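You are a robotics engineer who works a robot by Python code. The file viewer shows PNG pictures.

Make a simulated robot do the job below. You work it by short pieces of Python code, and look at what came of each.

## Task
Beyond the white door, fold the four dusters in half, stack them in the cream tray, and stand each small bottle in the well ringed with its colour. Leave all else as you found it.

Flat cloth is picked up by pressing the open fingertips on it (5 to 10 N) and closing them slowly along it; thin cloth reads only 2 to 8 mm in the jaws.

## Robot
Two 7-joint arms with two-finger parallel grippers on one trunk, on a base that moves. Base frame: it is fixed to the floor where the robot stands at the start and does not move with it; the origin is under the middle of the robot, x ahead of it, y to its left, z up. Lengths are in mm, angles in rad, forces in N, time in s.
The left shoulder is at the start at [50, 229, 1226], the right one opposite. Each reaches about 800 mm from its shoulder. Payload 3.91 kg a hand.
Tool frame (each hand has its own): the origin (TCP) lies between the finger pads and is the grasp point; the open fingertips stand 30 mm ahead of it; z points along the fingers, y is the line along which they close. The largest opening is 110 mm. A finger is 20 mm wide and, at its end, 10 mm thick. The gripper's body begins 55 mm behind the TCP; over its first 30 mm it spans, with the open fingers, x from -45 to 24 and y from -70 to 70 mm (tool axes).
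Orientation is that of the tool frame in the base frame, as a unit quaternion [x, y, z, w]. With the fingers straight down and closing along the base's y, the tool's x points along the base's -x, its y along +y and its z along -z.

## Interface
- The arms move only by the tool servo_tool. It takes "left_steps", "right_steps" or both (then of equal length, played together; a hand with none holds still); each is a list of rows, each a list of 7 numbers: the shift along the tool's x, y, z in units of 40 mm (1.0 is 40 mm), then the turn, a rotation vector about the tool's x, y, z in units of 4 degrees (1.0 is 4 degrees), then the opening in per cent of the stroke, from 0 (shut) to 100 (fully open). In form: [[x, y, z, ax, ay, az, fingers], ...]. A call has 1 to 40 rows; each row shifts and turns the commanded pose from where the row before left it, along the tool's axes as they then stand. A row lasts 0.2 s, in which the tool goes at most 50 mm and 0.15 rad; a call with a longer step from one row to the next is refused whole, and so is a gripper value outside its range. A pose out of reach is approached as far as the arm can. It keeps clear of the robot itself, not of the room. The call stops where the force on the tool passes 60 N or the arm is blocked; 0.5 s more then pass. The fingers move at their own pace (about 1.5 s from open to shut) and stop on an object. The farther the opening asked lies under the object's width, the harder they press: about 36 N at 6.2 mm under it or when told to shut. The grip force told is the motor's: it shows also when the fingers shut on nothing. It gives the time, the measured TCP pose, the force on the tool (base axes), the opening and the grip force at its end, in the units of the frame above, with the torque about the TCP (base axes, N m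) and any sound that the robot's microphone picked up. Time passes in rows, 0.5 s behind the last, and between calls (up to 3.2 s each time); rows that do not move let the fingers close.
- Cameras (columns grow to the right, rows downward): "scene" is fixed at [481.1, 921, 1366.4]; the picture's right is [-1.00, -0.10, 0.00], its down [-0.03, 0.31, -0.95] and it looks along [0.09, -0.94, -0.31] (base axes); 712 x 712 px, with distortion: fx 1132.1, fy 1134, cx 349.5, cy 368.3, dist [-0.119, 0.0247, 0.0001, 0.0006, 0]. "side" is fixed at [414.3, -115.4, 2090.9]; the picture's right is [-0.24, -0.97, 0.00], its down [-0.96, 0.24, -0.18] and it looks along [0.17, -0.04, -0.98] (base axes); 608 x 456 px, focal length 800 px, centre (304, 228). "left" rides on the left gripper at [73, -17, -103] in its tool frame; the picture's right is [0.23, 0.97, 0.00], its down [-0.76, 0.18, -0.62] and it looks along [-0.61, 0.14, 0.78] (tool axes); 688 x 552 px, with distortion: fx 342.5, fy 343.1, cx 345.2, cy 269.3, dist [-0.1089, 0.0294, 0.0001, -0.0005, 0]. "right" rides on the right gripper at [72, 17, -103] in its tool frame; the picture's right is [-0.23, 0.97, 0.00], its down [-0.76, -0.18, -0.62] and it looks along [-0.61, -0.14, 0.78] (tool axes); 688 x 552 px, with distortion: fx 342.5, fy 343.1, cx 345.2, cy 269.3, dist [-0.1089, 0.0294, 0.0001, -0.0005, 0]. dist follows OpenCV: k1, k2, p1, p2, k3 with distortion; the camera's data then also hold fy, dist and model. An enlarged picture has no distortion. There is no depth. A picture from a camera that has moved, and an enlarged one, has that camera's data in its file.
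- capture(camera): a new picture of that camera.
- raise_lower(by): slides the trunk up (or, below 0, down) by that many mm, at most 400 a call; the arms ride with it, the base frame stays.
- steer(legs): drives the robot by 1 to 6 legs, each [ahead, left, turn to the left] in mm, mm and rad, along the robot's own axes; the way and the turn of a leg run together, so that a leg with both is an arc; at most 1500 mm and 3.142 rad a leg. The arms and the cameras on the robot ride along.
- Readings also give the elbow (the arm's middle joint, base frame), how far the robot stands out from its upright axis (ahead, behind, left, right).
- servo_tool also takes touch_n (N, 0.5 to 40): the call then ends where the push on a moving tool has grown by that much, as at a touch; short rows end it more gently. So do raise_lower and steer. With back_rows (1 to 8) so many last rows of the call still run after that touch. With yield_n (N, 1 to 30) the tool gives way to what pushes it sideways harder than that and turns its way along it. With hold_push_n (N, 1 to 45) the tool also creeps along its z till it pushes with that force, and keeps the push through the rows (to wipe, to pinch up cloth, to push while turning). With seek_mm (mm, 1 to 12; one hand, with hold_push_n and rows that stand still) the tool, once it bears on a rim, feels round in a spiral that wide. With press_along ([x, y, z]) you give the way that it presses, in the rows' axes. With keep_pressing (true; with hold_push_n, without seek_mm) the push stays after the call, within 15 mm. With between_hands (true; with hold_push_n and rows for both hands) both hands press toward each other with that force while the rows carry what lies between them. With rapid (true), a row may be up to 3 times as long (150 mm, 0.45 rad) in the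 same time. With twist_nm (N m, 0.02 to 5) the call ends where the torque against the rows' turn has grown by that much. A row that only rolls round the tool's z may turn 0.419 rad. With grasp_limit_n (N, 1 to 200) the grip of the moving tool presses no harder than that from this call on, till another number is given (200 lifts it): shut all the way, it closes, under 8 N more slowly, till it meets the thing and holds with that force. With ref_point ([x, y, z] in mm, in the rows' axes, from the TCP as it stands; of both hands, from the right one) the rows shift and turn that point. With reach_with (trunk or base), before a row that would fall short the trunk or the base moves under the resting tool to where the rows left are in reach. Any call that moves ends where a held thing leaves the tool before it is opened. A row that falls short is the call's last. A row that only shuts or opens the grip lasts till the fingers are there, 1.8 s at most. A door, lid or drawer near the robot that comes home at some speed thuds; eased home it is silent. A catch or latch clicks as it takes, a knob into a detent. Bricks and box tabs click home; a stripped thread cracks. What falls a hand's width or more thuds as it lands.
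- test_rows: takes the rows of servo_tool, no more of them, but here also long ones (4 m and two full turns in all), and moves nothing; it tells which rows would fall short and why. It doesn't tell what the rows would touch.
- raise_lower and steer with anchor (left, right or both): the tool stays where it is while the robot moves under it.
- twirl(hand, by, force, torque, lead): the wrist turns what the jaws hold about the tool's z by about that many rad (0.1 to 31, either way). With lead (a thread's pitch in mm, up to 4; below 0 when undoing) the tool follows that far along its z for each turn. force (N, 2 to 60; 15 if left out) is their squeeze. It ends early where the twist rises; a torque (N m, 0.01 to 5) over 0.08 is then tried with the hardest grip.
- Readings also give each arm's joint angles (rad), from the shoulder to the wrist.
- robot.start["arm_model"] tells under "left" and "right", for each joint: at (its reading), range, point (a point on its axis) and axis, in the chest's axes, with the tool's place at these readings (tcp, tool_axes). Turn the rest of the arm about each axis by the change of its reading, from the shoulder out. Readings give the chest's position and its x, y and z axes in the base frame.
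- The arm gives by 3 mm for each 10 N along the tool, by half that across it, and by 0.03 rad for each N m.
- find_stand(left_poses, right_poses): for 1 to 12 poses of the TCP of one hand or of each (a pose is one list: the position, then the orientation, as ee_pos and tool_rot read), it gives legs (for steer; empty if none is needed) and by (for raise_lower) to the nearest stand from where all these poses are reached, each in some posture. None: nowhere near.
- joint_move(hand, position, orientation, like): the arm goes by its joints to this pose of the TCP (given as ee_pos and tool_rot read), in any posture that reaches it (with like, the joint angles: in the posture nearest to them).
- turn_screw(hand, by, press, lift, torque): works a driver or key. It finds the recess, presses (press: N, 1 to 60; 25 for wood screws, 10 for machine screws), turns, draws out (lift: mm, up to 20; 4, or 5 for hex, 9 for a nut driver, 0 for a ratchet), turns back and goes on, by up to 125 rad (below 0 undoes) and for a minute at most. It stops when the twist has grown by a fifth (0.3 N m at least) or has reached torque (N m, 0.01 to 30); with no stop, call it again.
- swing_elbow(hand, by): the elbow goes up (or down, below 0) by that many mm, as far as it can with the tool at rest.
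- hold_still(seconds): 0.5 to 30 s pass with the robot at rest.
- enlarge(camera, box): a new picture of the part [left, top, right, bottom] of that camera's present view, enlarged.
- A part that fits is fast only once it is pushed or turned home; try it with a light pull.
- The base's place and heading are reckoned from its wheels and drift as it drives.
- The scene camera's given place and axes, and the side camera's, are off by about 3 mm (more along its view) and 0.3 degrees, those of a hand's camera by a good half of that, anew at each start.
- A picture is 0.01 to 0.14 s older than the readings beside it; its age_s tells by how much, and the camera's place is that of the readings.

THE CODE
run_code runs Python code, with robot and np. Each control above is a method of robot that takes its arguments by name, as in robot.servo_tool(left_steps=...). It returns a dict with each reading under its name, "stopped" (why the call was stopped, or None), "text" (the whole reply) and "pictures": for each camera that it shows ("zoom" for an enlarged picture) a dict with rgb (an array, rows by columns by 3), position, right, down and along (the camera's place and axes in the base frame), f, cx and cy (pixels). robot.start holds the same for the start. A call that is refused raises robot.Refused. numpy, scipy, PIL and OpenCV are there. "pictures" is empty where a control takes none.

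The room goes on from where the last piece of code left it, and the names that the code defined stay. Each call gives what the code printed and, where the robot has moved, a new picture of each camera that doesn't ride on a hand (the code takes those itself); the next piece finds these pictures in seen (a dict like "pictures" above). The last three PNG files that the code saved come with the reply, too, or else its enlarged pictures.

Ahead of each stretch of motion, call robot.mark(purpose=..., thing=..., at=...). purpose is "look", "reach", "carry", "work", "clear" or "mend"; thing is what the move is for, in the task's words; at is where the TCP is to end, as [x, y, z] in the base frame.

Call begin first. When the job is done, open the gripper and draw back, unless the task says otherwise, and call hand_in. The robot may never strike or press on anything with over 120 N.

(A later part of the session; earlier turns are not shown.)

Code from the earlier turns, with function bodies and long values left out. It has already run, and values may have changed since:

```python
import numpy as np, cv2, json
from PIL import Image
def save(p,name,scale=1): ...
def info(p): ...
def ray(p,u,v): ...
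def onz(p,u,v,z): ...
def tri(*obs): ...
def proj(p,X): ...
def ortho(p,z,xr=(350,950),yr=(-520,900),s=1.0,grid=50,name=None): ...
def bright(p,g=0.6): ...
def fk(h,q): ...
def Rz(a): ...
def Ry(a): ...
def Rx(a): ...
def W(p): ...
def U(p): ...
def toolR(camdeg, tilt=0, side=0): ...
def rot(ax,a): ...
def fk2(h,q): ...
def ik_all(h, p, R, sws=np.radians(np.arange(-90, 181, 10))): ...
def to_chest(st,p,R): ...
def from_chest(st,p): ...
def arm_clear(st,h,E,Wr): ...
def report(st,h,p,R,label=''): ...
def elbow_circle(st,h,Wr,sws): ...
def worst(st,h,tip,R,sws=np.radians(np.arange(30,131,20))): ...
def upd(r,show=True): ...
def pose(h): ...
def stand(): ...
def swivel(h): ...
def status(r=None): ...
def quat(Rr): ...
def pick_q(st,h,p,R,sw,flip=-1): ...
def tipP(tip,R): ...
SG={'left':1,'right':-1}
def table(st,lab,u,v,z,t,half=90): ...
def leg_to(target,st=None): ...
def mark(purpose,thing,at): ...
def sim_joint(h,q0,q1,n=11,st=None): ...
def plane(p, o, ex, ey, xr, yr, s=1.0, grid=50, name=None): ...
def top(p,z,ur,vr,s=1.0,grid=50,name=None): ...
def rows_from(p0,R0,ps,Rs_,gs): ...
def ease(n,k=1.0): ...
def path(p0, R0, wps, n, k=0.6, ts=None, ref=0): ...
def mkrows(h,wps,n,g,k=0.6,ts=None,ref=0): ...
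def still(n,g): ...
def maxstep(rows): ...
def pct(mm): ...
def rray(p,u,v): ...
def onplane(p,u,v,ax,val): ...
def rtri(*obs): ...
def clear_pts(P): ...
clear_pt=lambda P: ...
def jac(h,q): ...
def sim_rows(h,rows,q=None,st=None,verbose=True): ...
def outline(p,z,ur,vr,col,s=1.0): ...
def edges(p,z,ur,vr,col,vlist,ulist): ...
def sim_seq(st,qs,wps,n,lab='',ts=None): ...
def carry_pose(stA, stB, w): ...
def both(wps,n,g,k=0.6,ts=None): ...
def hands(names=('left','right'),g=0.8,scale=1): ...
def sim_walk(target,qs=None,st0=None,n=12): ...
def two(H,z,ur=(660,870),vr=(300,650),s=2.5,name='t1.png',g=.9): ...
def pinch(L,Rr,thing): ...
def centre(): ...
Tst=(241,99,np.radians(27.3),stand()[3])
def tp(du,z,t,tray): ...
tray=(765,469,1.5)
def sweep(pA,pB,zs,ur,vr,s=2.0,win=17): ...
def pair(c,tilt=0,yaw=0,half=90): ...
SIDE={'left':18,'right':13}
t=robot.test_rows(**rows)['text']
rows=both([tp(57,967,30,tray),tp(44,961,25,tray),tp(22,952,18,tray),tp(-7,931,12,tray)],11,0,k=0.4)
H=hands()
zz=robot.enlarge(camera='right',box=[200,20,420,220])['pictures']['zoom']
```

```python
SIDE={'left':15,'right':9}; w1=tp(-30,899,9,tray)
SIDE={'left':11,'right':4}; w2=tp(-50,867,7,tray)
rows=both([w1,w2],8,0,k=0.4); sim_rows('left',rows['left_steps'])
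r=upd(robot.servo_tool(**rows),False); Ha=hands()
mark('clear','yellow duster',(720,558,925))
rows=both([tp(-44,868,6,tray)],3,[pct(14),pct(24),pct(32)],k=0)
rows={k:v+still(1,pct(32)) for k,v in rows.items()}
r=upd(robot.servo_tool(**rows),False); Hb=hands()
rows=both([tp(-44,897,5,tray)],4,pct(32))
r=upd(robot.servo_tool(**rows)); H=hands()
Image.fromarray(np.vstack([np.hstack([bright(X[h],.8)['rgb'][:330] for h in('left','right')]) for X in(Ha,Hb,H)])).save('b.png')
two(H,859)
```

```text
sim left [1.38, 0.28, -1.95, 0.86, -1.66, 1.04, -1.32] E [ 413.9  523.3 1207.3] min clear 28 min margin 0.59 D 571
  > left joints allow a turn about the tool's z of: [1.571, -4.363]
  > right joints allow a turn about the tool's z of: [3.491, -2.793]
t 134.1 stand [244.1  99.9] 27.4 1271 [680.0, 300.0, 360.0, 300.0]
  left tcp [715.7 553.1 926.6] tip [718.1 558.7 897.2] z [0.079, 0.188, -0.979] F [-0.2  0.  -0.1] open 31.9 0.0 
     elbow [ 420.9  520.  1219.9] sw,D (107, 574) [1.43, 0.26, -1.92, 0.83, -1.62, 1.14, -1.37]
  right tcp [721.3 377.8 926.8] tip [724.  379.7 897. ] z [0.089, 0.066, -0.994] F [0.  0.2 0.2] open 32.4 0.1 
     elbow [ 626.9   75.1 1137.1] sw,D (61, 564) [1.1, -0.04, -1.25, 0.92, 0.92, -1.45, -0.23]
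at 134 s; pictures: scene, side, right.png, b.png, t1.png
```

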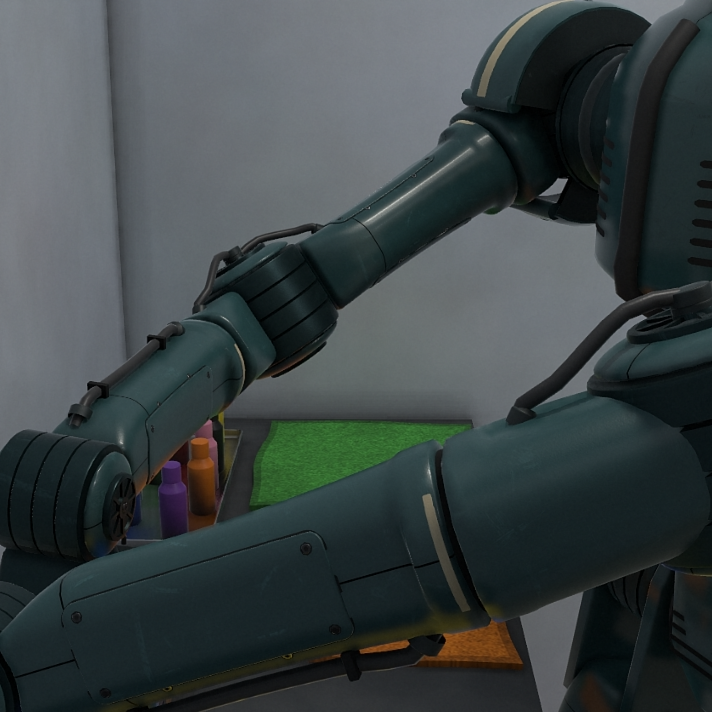

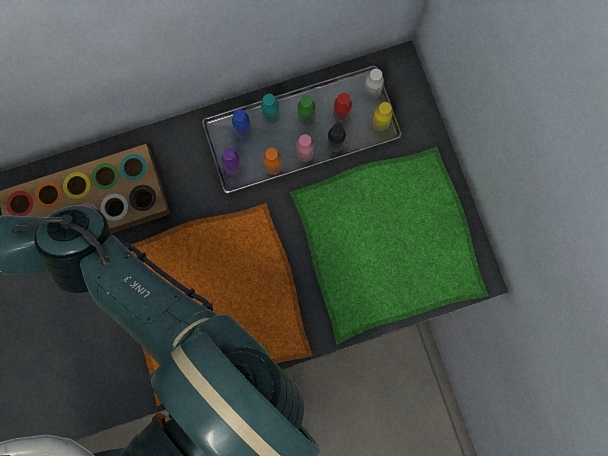

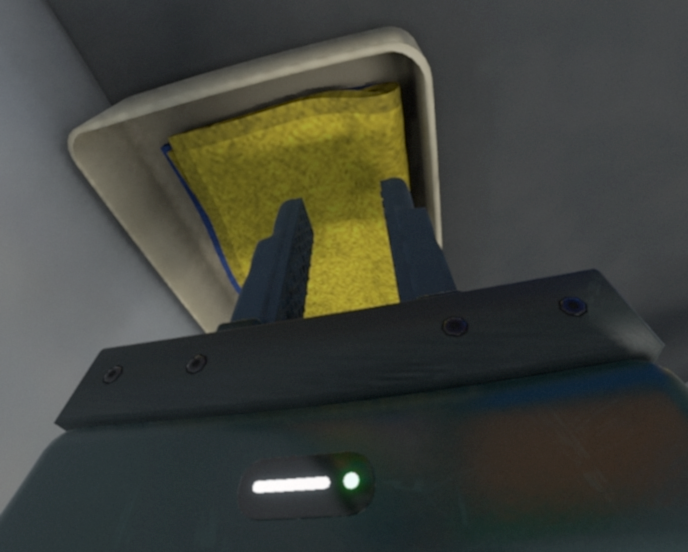

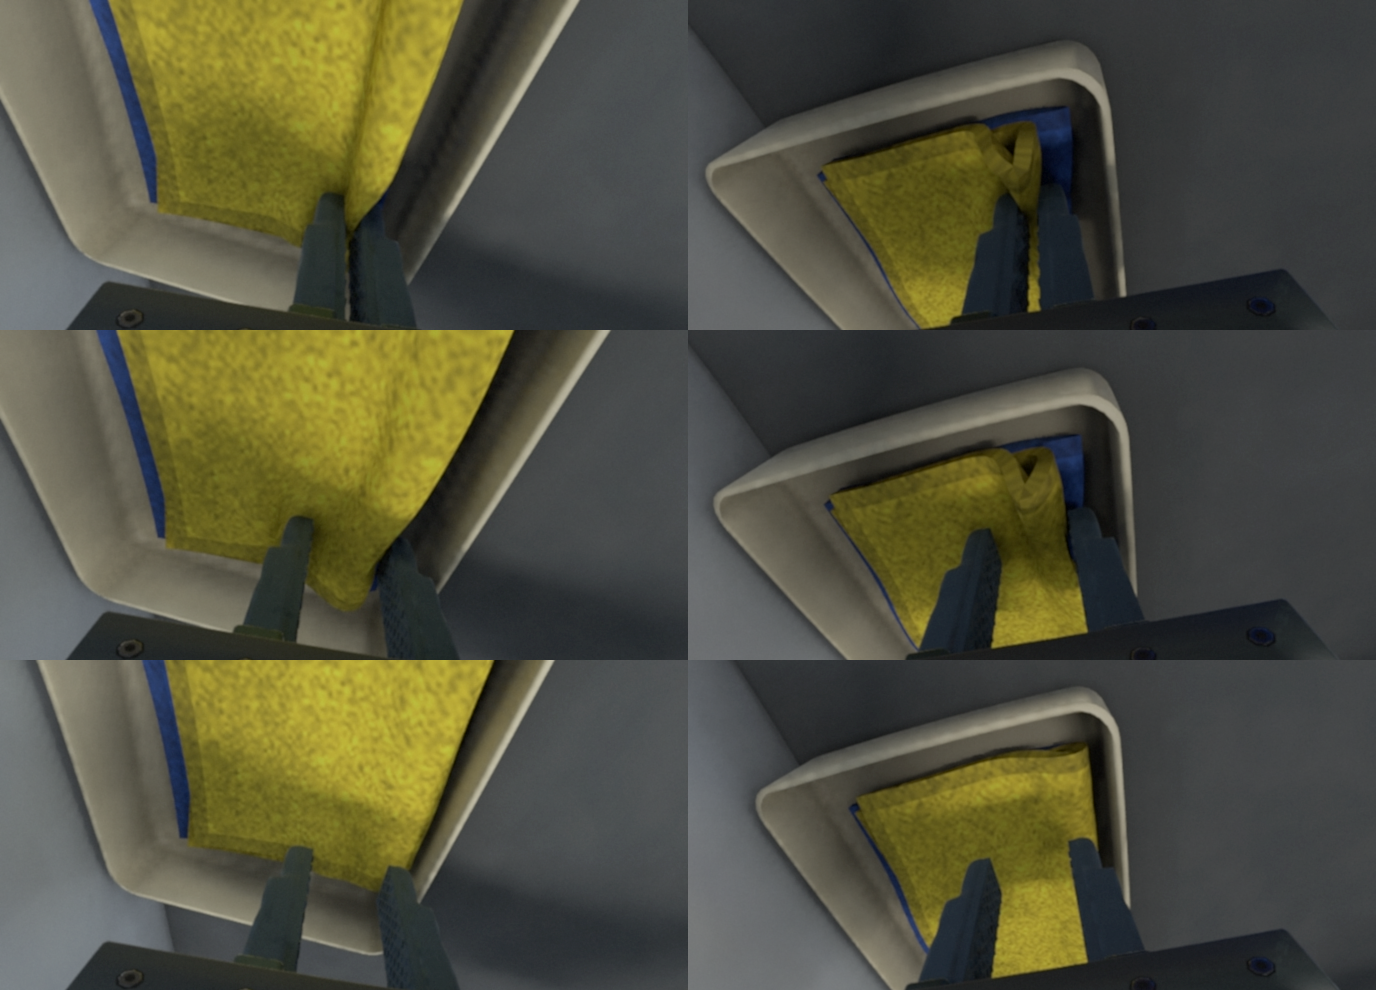

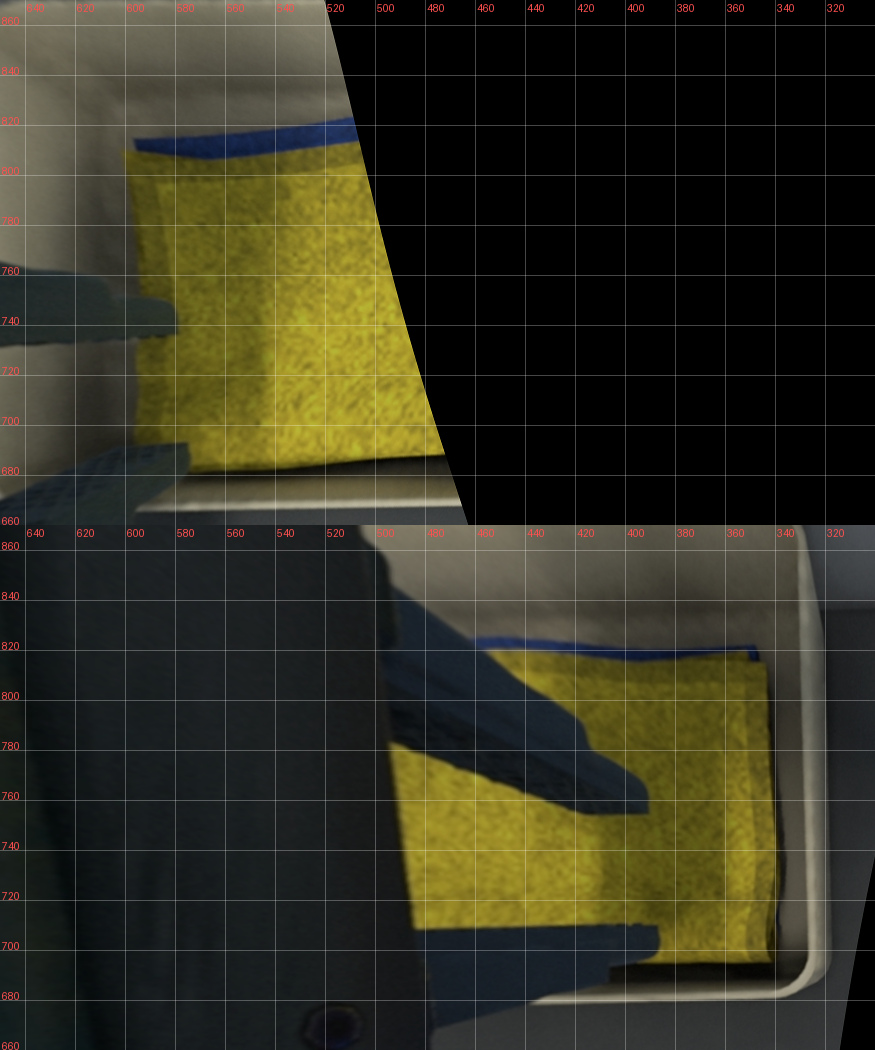

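```python
SIDE={'left':0,'right':0}
def rate(st,cs):
    c=1e9;m=9;Dm=0
    for cc,t in cs:
        w=pair(cc,t)
        for h,sws,fl in(('left',(100,112),1),('right',(60,75),-1)):
            pc,Rc=to_chest(st,tipP(*w[h]),w[h][1]); so=[s for s in ik_all(h,pc,Rc,np.radians(sws)) if np.sign(s['q'][5])==fl]
            if not so: return None
            for s in so: c=min(c,arm_clear(st,h,s['E'],s['Wr'])); m=min(m,s['m']); Dm=max(Dm,s['D'])
    return round(c),round(m,2),round(Dm)
for lab,vc in(('orange',-47),('green',-150)):
    print(lab)
    for st in [(60,0,0),(60,0,10),(60,-40,10),(100,0,5),(100,40,0),(60,40,-5),(60,0,-5),(30,-30,5),(60,-80,15),(30,-60,10)]:
        s=(st[0],st[1],np.radians(st[2]),1271)
        print(' ',st,rate(s,[((551,vc,842),0),((556,vc,905),0),((590,vc+15,990),5)]), carry_pose(s,Tst,pair((772,468,1030),16,1.5))['right'][0])
```

```text
orange
  (60, 0, 0) (70, np.float64(0.24), 522) [ 661.9    3.3 1030.4]
  (60, 0, 10) (55, np.float64(0.2), 559) [ 652.2  107.8 1030.4]
  (60, -40, 10) (43, np.float64(0.2), 546) [ 652.2   67.8 1030.4]
  (100, 0, 5) (43, np.float64(0.18), 507) [ 699.3   55.8 1030.4]
  (100, 40, 0) (65, np.float64(0.2), 506) [ 701.9   43.3 1030.4]
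  (60, 40, -5) (95, np.float64(0.27), 519) [ 659.9   -9.1 1030.4]
  (60, 0, -5) (81, np.float64(0.27), 515) [ 659.9  -49.1 1030.4]
  (30, -30, 5) (69, np.float64(0.26), 557) [ 629.3   25.8 1030.4]
  (60, -80, 15) (28, np.float64(0.19), 555) [ 640.6   79.  1030.4]
  (30, -60, 10) (52, np.float64(0.24), 568) [ 622.2   47.8 1030.4]
green
  (60, 0, 0) (12, np.float64(0.24), 567) [ 661.9    3.3 1030.4]
  (60, 0, 10) (-1, np.float64(-0.08), 602) [ 652.2  107.8 1030.4]
  (60, -40, 10) (-22, np.float64(0.09), 583) [ 652.2   67.8 1030.4]
  (100, 0, 5) (-14, np.float64(0.17), 554) [ 699.3   55.8 1030.4]
  (100, 40, 0) (16, np.float64(0.16), 559) [ 701.9   43.3 1030.4]
  (60, 40, -5) (44, np.float64(0.24), 571) [ 659.9   -9.1 1030.4]
  (60, 0, -5) (21, np.float64(0.27), 549) [ 659.9  -49.1 1030.4]
  (30, -30, 5) (5, np.float64(0.11), 595) [ 629.3   25.8 1030.4]
  (60, -80, 15) (-45, np.float64(0.08), 584) [ 640.6   79.  1030.4]
  (30, -60, 10) (-17, np.float64(0.05), 600) [ 622.2   47.8 1030.4]
at 134 s; pictures: none, as the robot has not moved
```

```python
half=90
mark('clear','yellow duster',(715,558,975))
r=upd(robot.servo_tool(**both([tp(-45,945,3,tray)],5,pct(50))),False)
PO=(50,-10,np.radians(5),stand()[3]); sim_walk(PO)
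mark('reach','orange duster',(551,43,872))
r=upd(robot.steer(legs=[leg_to(PO)]),False)
rows=both([pair((552,-47,890))],11,pct(50))
for h in('left','right'): print(maxstep(rows[h+'_steps'])); sim_rows(h,rows[h+'_steps'])
r=upd(robot.servo_tool(**rows)); H=hands()
two(H,843,(400,700),(-210,130),1.8)
```

```text
walk [-218.3  -51.6   -0.4] min clear, max u of body {'left': [27, 785], 'right': [90, 787]}
(np.float64(26.1), np.float64(0.045))
sim left [1.43, 0.13, -1.9, 1.17, -1.57, 1.2, -0.58] E [ 383.2  264.4 1219.6] min clear 152 min margin 0.53 D 530
(np.float64(24.6), np.float64(0.045))
sim right [0.98, 0.55, -1.21, 1.48, 1.08, -1.55, -0.66] E [ 354.5 -364.9 1124.6] min clear 70 min margin 0.37 D 477
  > left joints allow a turn about the tool's z of: [2.269, -3.491]
  > right joints allow a turn about the tool's z of: [4.538, -2.443]
t 141.1 stand [ 46.8 -10. ] 4.2 1270 [570.0, 300.0, 320.0, 450.0]
  left tcp [553.1  43.7 919.6] tip [553.1  43.7 889.6] z [0.003, -0.0, -1.0] F [ 0.   0.3 -0.1] open 49.9 0.0 
     elbow [ 381.3  266.4 1217.1] sw,D (101, 530) [1.42, 0.13, -1.88, 1.17, -1.59, 1.2, -0.58]
  right tcp [ 552.5 -136.9  919.6] tip [ 552.5 -136.9  889.6] z [0.0, 0.0, -1.0] F [ 0.2 -0.1  0.6] open 50.4 0.0 
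     elbow [ 355.1 -363.6 1124. ] sw,D (69, 477) [0.98, 0.55, -1.2, 1.48, 1.08, -1.56, -0.65]
at 141 s; pictures: scene, side, left.png, right.png, t1.png
```

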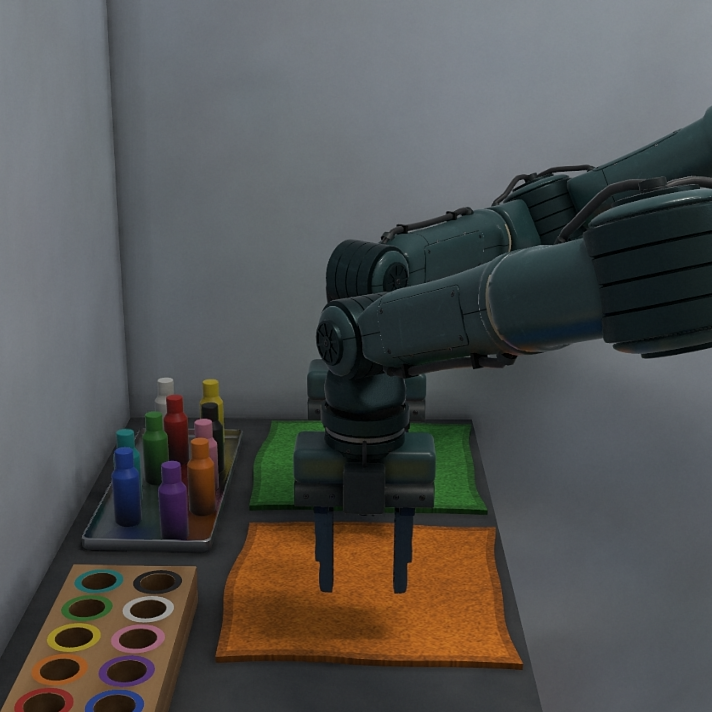

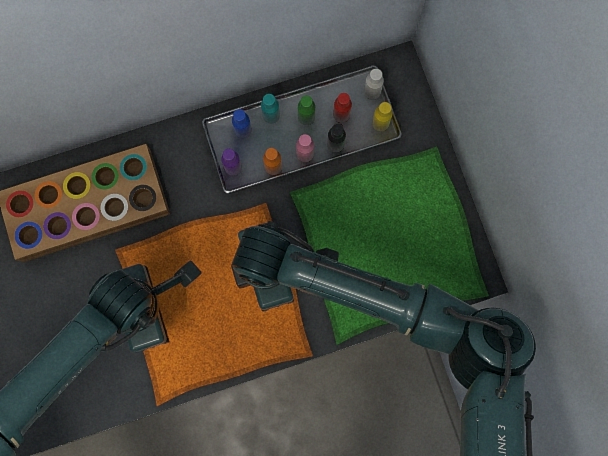

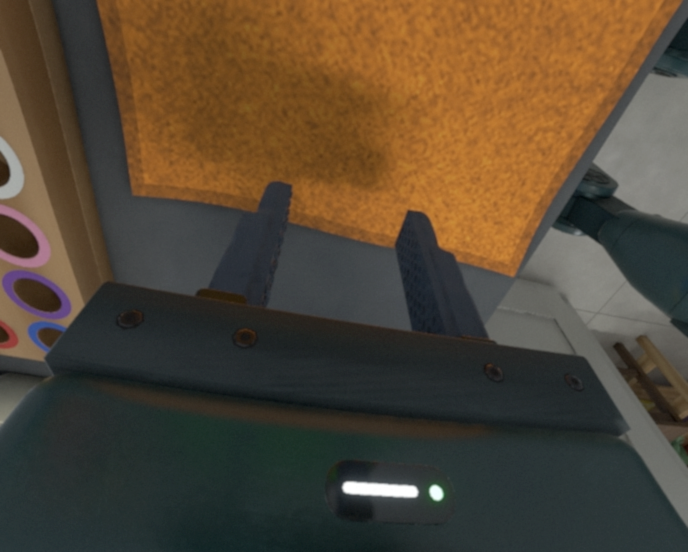

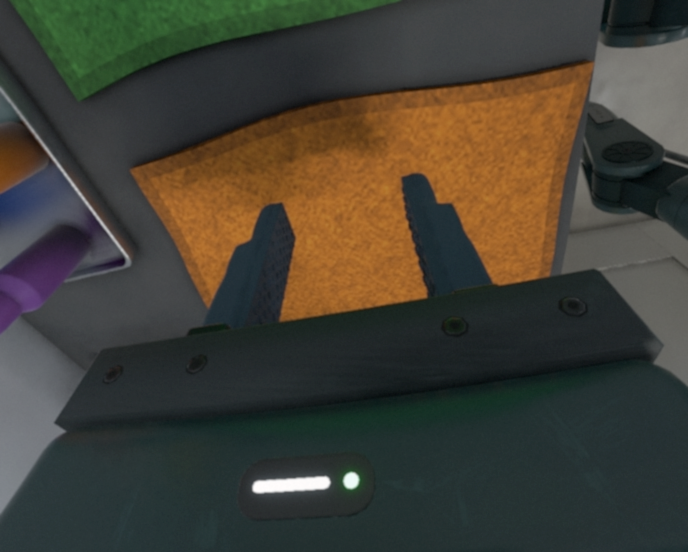

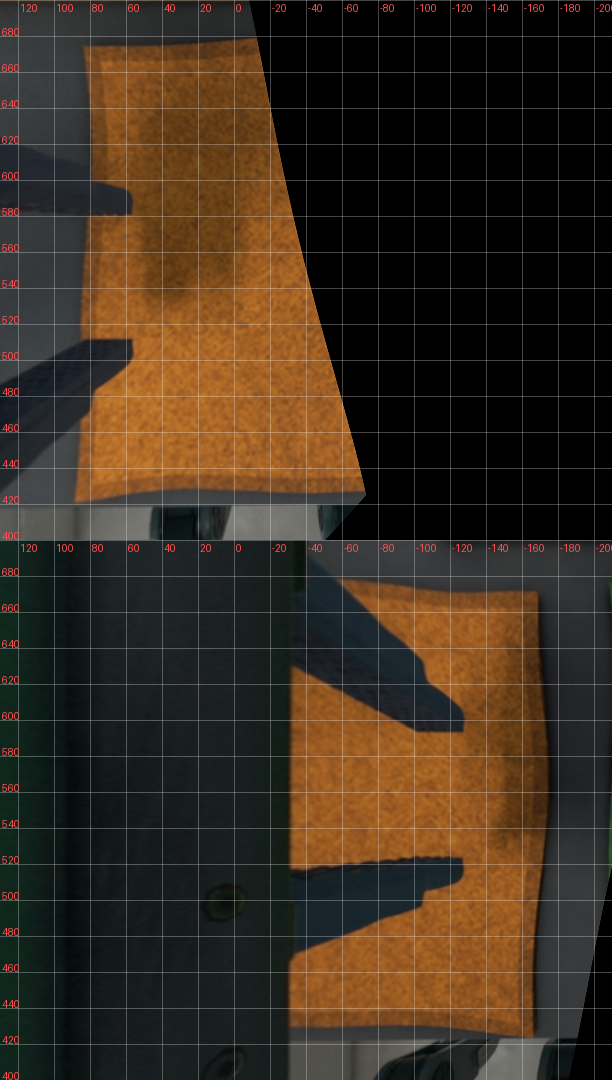

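```python
r=pinch((551.5,47.5),(551,-132.5),'orange duster'); H=hands()
two(H,843,(400,700),(-210,130),1.8)
```

```text
> left joints allow a turn about the tool's z of: [2.269, -3.665]
  > right joints allow a turn about the tool's z of: [4.363, -2.443]
t 146.3 stand [45.2 -9.7] 4.2 1270 [570.0, 300.0, 310.0, 440.0]
  left tcp [551.9  46.6 872.4] tip [551.9  46.6 842.4] z [-0.0, -0.003, -1.0] F [-0.4  0.8  6.8] open 4.1 35.9 
     elbow [ 376.5  255.8 1187.9] sw,D (101, 546) [1.32, 0.09, -1.91, 1.06, -1.62, 1.14, -0.64]
  right tcp [ 550.7 -131.5  869.6] tip [ 550.6 -131.4  839.6] z [-0.004, 0.004, -1.0] F [-2.9  0.3  7.1] open 4.3 36.5 
     elbow [ 350.1 -350.2 1104.9] sw,D (69, 498) [0.92, 0.5, -1.23, 1.37, 1.02, -1.45, -0.69]
at 146 s; pictures: scene, side, left.png, right.png, t1.png
```

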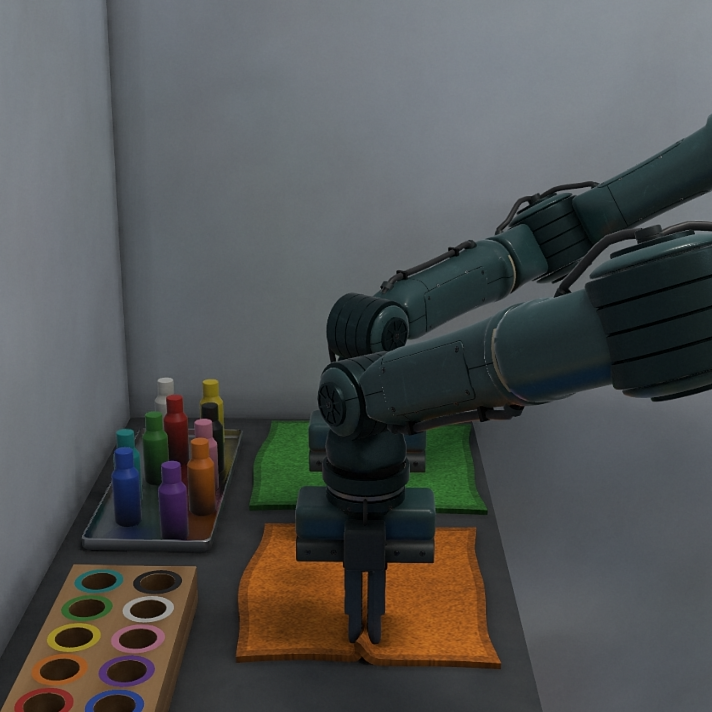

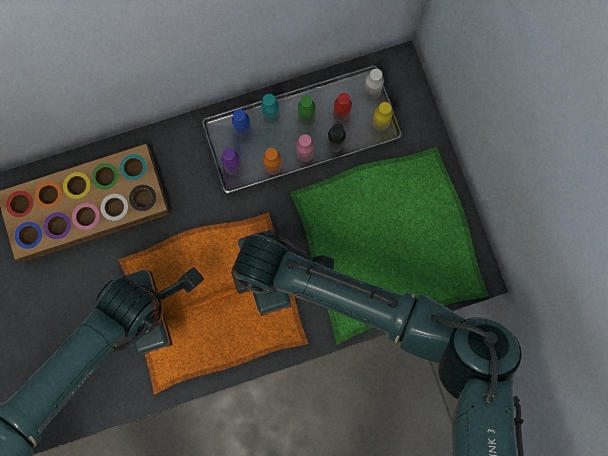

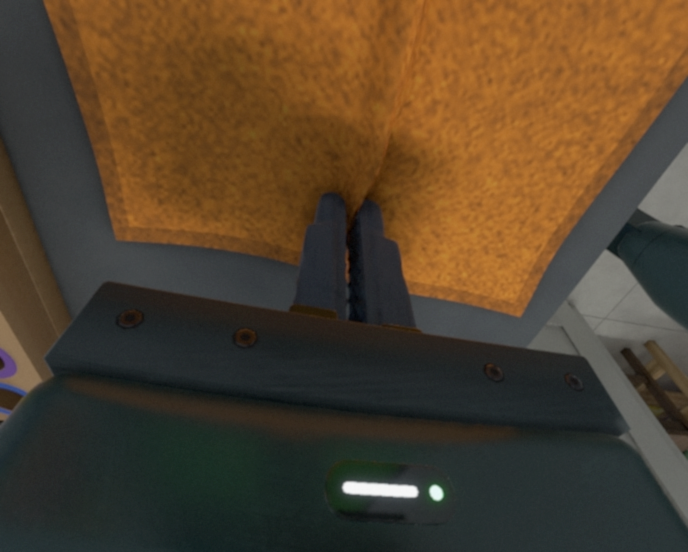

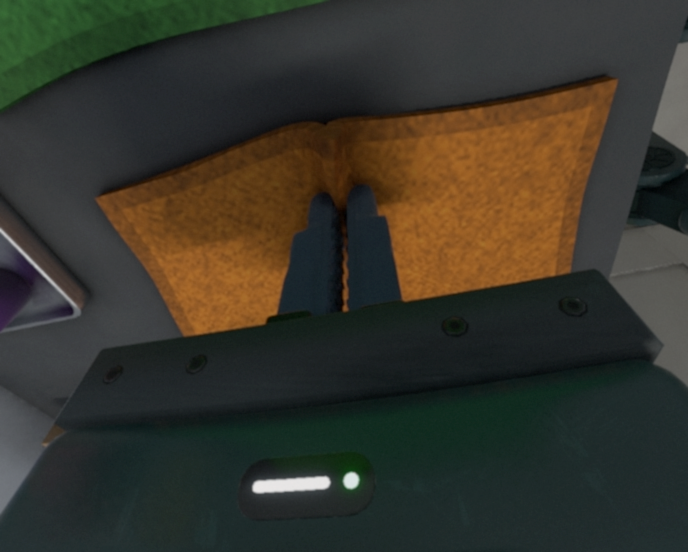

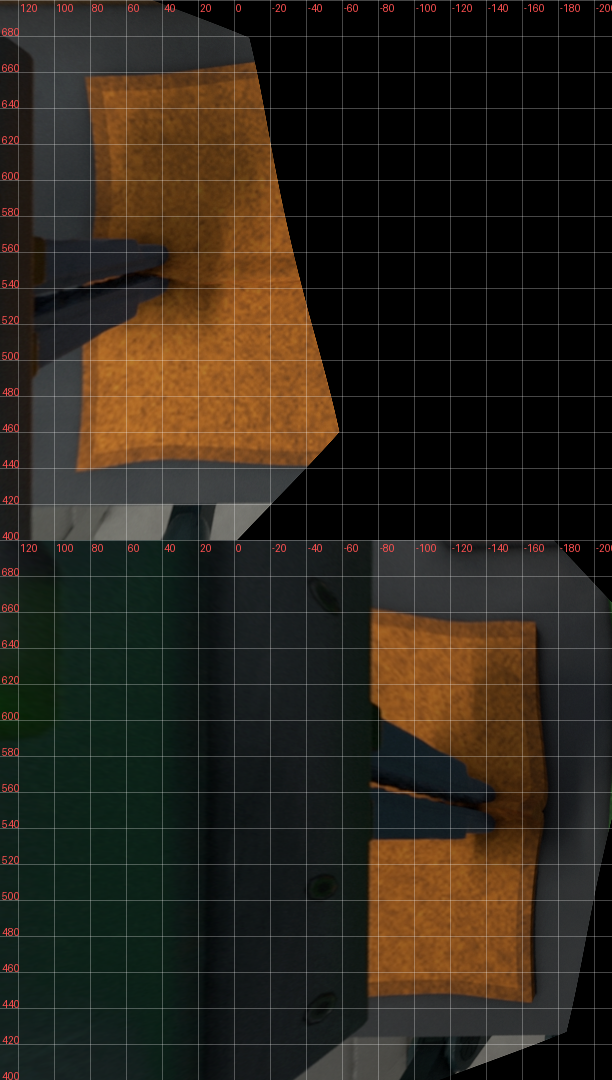

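```python
def lift_and_walk(thing,z=1032):
    global half,H
    c,yaw,half=centre(); st=stand()
    T_=(Tst[0],Tst[1],Tst[2],st[3])
    cp=carry_pose(st,T_,pair((768,468,z),15,1.5,half)); print(cp['left'][0],cp['right'][0])
    rows=both([pair(c+[2,0,65],0,yaw,half),pair(c+[25,15,150],4,yaw-3,half),cp],17,0)
    qs={h:sim_rows(h,rows[h+'_steps']) for h in('left','right')}; sim_walk(T_,qs)
    mark('work',thing,cp['left'][0]+[0,0,30])
    r=upd(robot.servo_tool(**rows)); H=hands(); return r
r=lift_and_walk('orange duster')
```

```text
[ 707.5  205.5 1032. ] [ 641.9   40.  1032. ]
sim left [1.58, 0.32, -1.71, 0.8, -1.48, 1.22, -1.55] E [ 372.2  322.9 1269.1] min clear 144 min margin 0.51 D 577
sim right [1.34, -0.05, -1.2, 0.95, 0.9, -1.67, -0.23] E [ 410.5 -179.7 1205.5] min clear 71 min margin 0.25 D 561
walk [219.5  51.9   0.4] min clear, max u of body {'left': [21, 814], 'right': [86, 817]}
  > left joints allow a turn about the tool's z of: [1.396, -4.538]
  > right joints allow a turn about the tool's z of: [3.665, -2.793]
t 150.2 stand [ 46.7 -10. ] 4.2 1271 [710.0, 300.0, 380.0, 300.0]
  left tcp [ 699.6  208.7 1056.4] tip [ 706.8  206.  1027.4] z [0.241, -0.09, -0.966] F [-0.5 -0.6  0. ] open 4.1 35.8 
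     elbow [ 371.3  326.4 1265.9] sw,D (96, 574) [1.57, 0.33, -1.69, 0.82, -1.5, 1.22, -1.53]
  right tcp [ 633.6   44.1 1057.8] tip [ 641.    41.2 1028.9] z [0.248, -0.097, -0.964] F [0.4 0.3 0.3] open 4.1 36.0 
     elbow [ 411.2 -177.3 1200.1] sw,D (63, 559) [1.32, -0.05, -1.18, 0.96, 0.86, -1.68, -0.23]
at 151 s; pictures: scene, side, left.png, right.png
```

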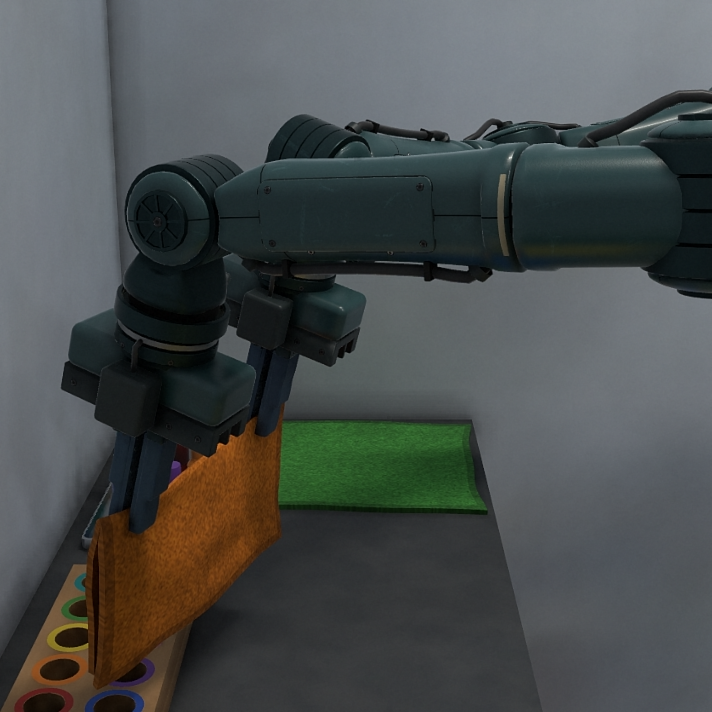

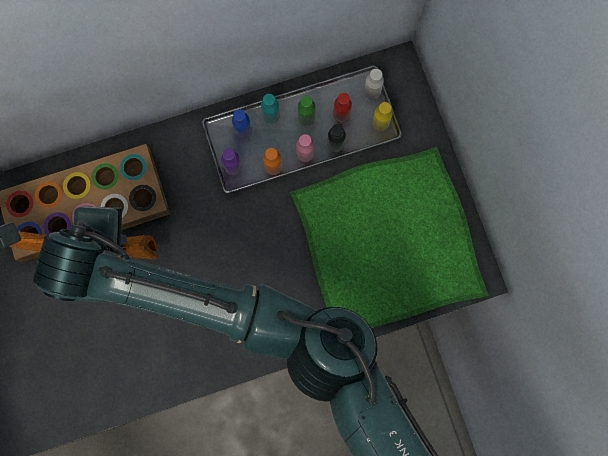

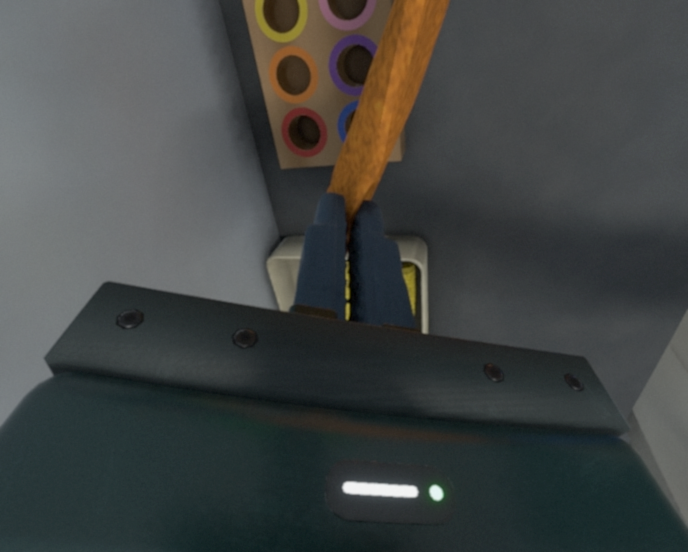

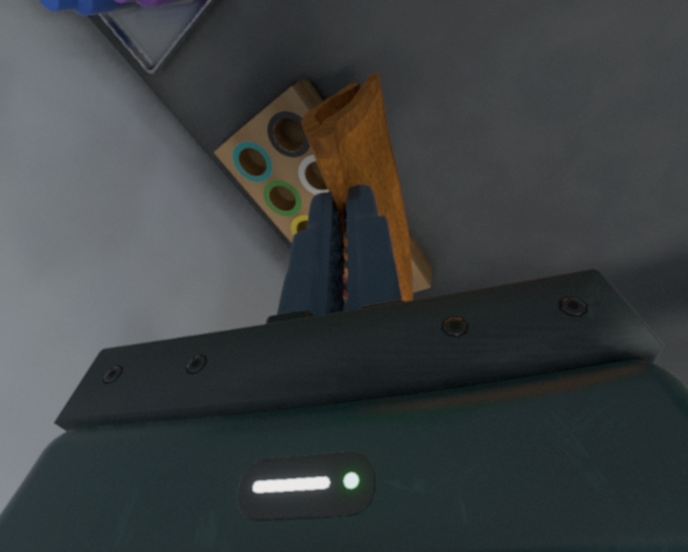

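```python
T_=(240,94,Tst[2],stand()[3]); sim_walk(T_)
mark('carry','orange duster',(716,558,905))
r=upd(robot.steer(legs=[leg_to(T_)])); H=hands()
two(H,887)
```

```text
walk [215.8  47.9   0.4] min clear, max u of body {'left': [24, 812], 'right': [91, 813]}
t 153.0 stand [245.4  95.9] 28.4 1270 [720.0, 300.0, 370.0, 300.0]
  left tcp [ 751.3  563.  1056.7] tip [ 758.9  563.5 1027.7] z [0.254, 0.016, -0.967] F [-0.1 -0.5  0. ] open 4.1 36.5 
     elbow [ 404.1  535.3 1267. ] sw,D (97, 575) [1.57, 0.33, -1.69, 0.82, -1.5, 1.22, -1.54]
  right tcp [ 759.2  385.2 1056.5] tip [ 767.2  385.6 1027.6] z [0.265, 0.013, -0.964] F [0.5 0.9 0.2] open 4.1 35.4 
     elbow [ 646.1   90.6 1199.2] sw,D (63, 559) [1.31, -0.05, -1.18, 0.96, 0.86, -1.68, -0.23]
at 153 s; pictures: scene, side, left.png, right.png, t1.png
```

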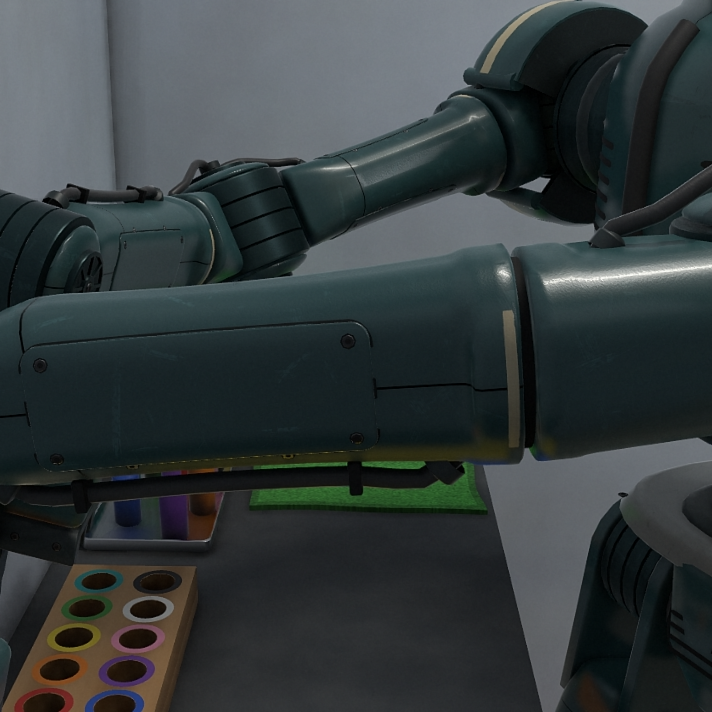

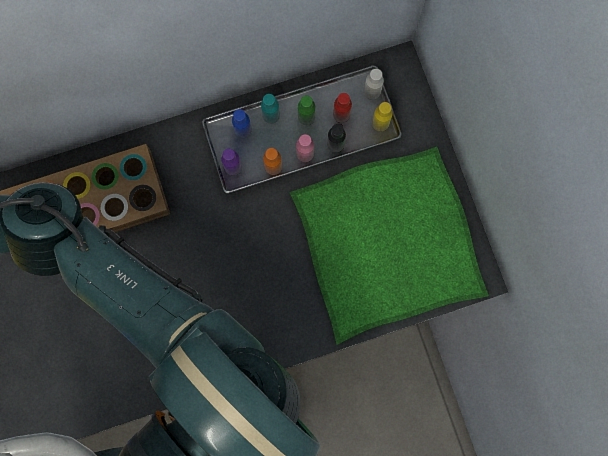

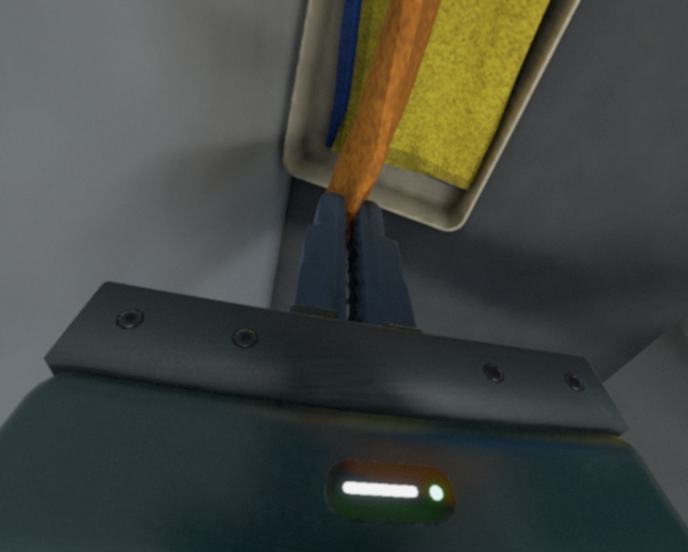

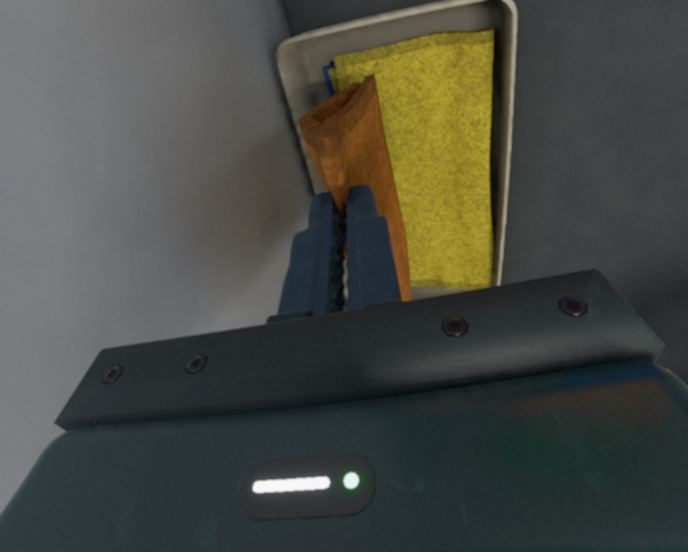

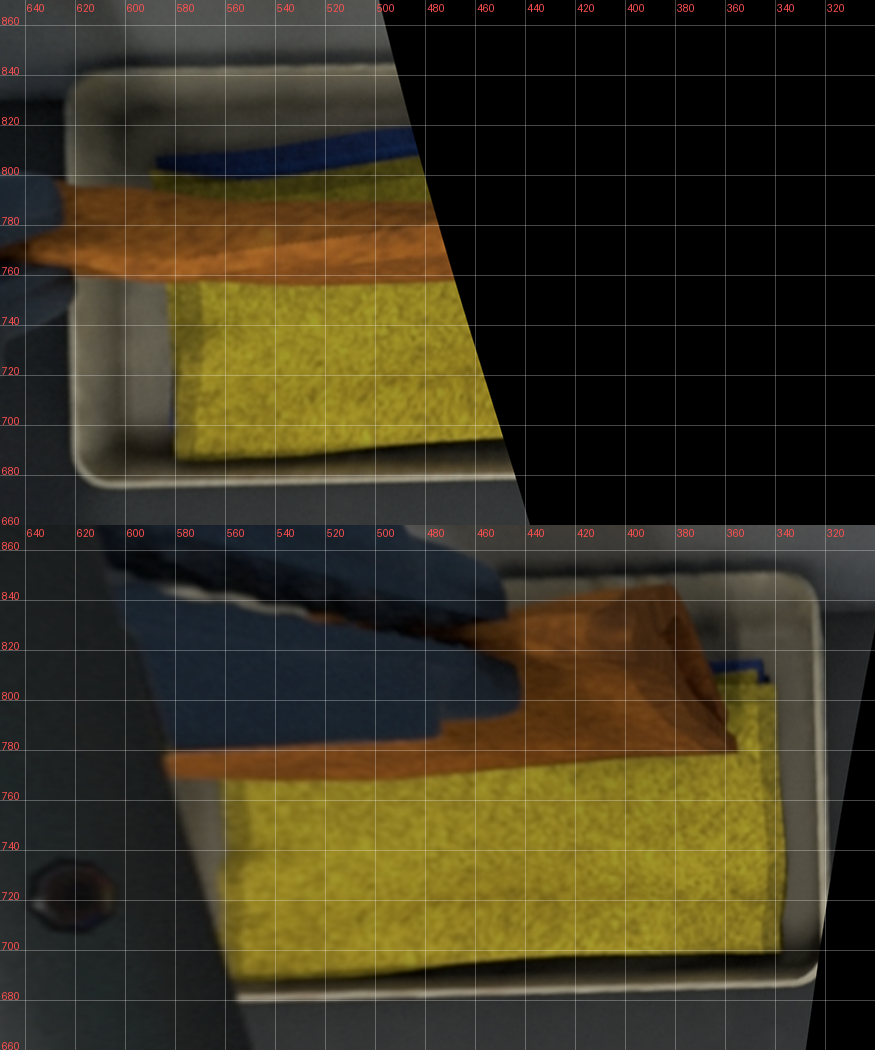

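```python
tray=(763.5,470,1.7)
def panel(Hs,name='b.png'): Image.fromarray(np.vstack([np.hstack([bright(X[h],.8)['rgb'][:330] for h in('left','right')]) for X in Hs])).save(name)
rows=both([tp(32,1003,23,tray),tp(58,985,30,tray)],8,0,k=0.8); sim_rows('left',rows['left_steps'])
r=upd(robot.servo_tool(**rows),False); Ha=hands()
rows=both([tp(58,971,30,tray),tp(45,965,25,tray),tp(23,957,18,tray),tp(-6,937,12,tray)],11,0,k=0.4); sim_rows('left',rows['left_steps'])
r=upd(robot.servo_tool(**rows)); H=hands(); panel([Ha,H])
zz=robot.enlarge(camera='right',box=[200,40,420,220])['pictures']['zoom']; save(bright(zz,.7),'zz.png')
two(H,865)
```

```text
sim left [1.44, 0.26, -1.65, 0.7, -1.55, 0.87, -1.6] E [ 416.2  518.8 1227.7] min clear 19 min margin 0.67 D 586
sim left [1.41, 0.24, -1.7, 0.64, -1.52, 1.14, -1.63] E [ 419.5  512.2 1219.1] min clear 37 min margin 0.57 D 591
  > left joints allow a turn about the tool's z of: [1.222, -4.538]
  > right joints allow a turn about the tool's z of: [3.491, -2.793]
t 159.1 stand [245.5  95.8] 28.5 1270 [710.0, 300.0, 350.0, 300.0]
  left tcp [749.  558.9 966.8] tip [755.5 559.1 937.5] z [0.217, 0.005, -0.976] F [-0.1 -0.8 -0.1] open 4.1 36.1 
     elbow [ 418.4  513.2 1217.8] sw,D (96, 590) [1.41, 0.24, -1.7, 0.65, -1.52, 1.13, -1.64]
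  right tcp [754.4 380.3 966. ] tip [761.  380.4 936.7] z [0.218, 0.004, -0.976] F [0.7 0.9 0. ] open 4.0 36.0 
     elbow [ 632.2   89.6 1157.2] sw,D (61, 570) [1.17, -0.07, -1.21, 0.87, 0.81, -1.54, -0.24]
at 159 s; pictures: scene, side, b.png, zz.png, t1.png
```

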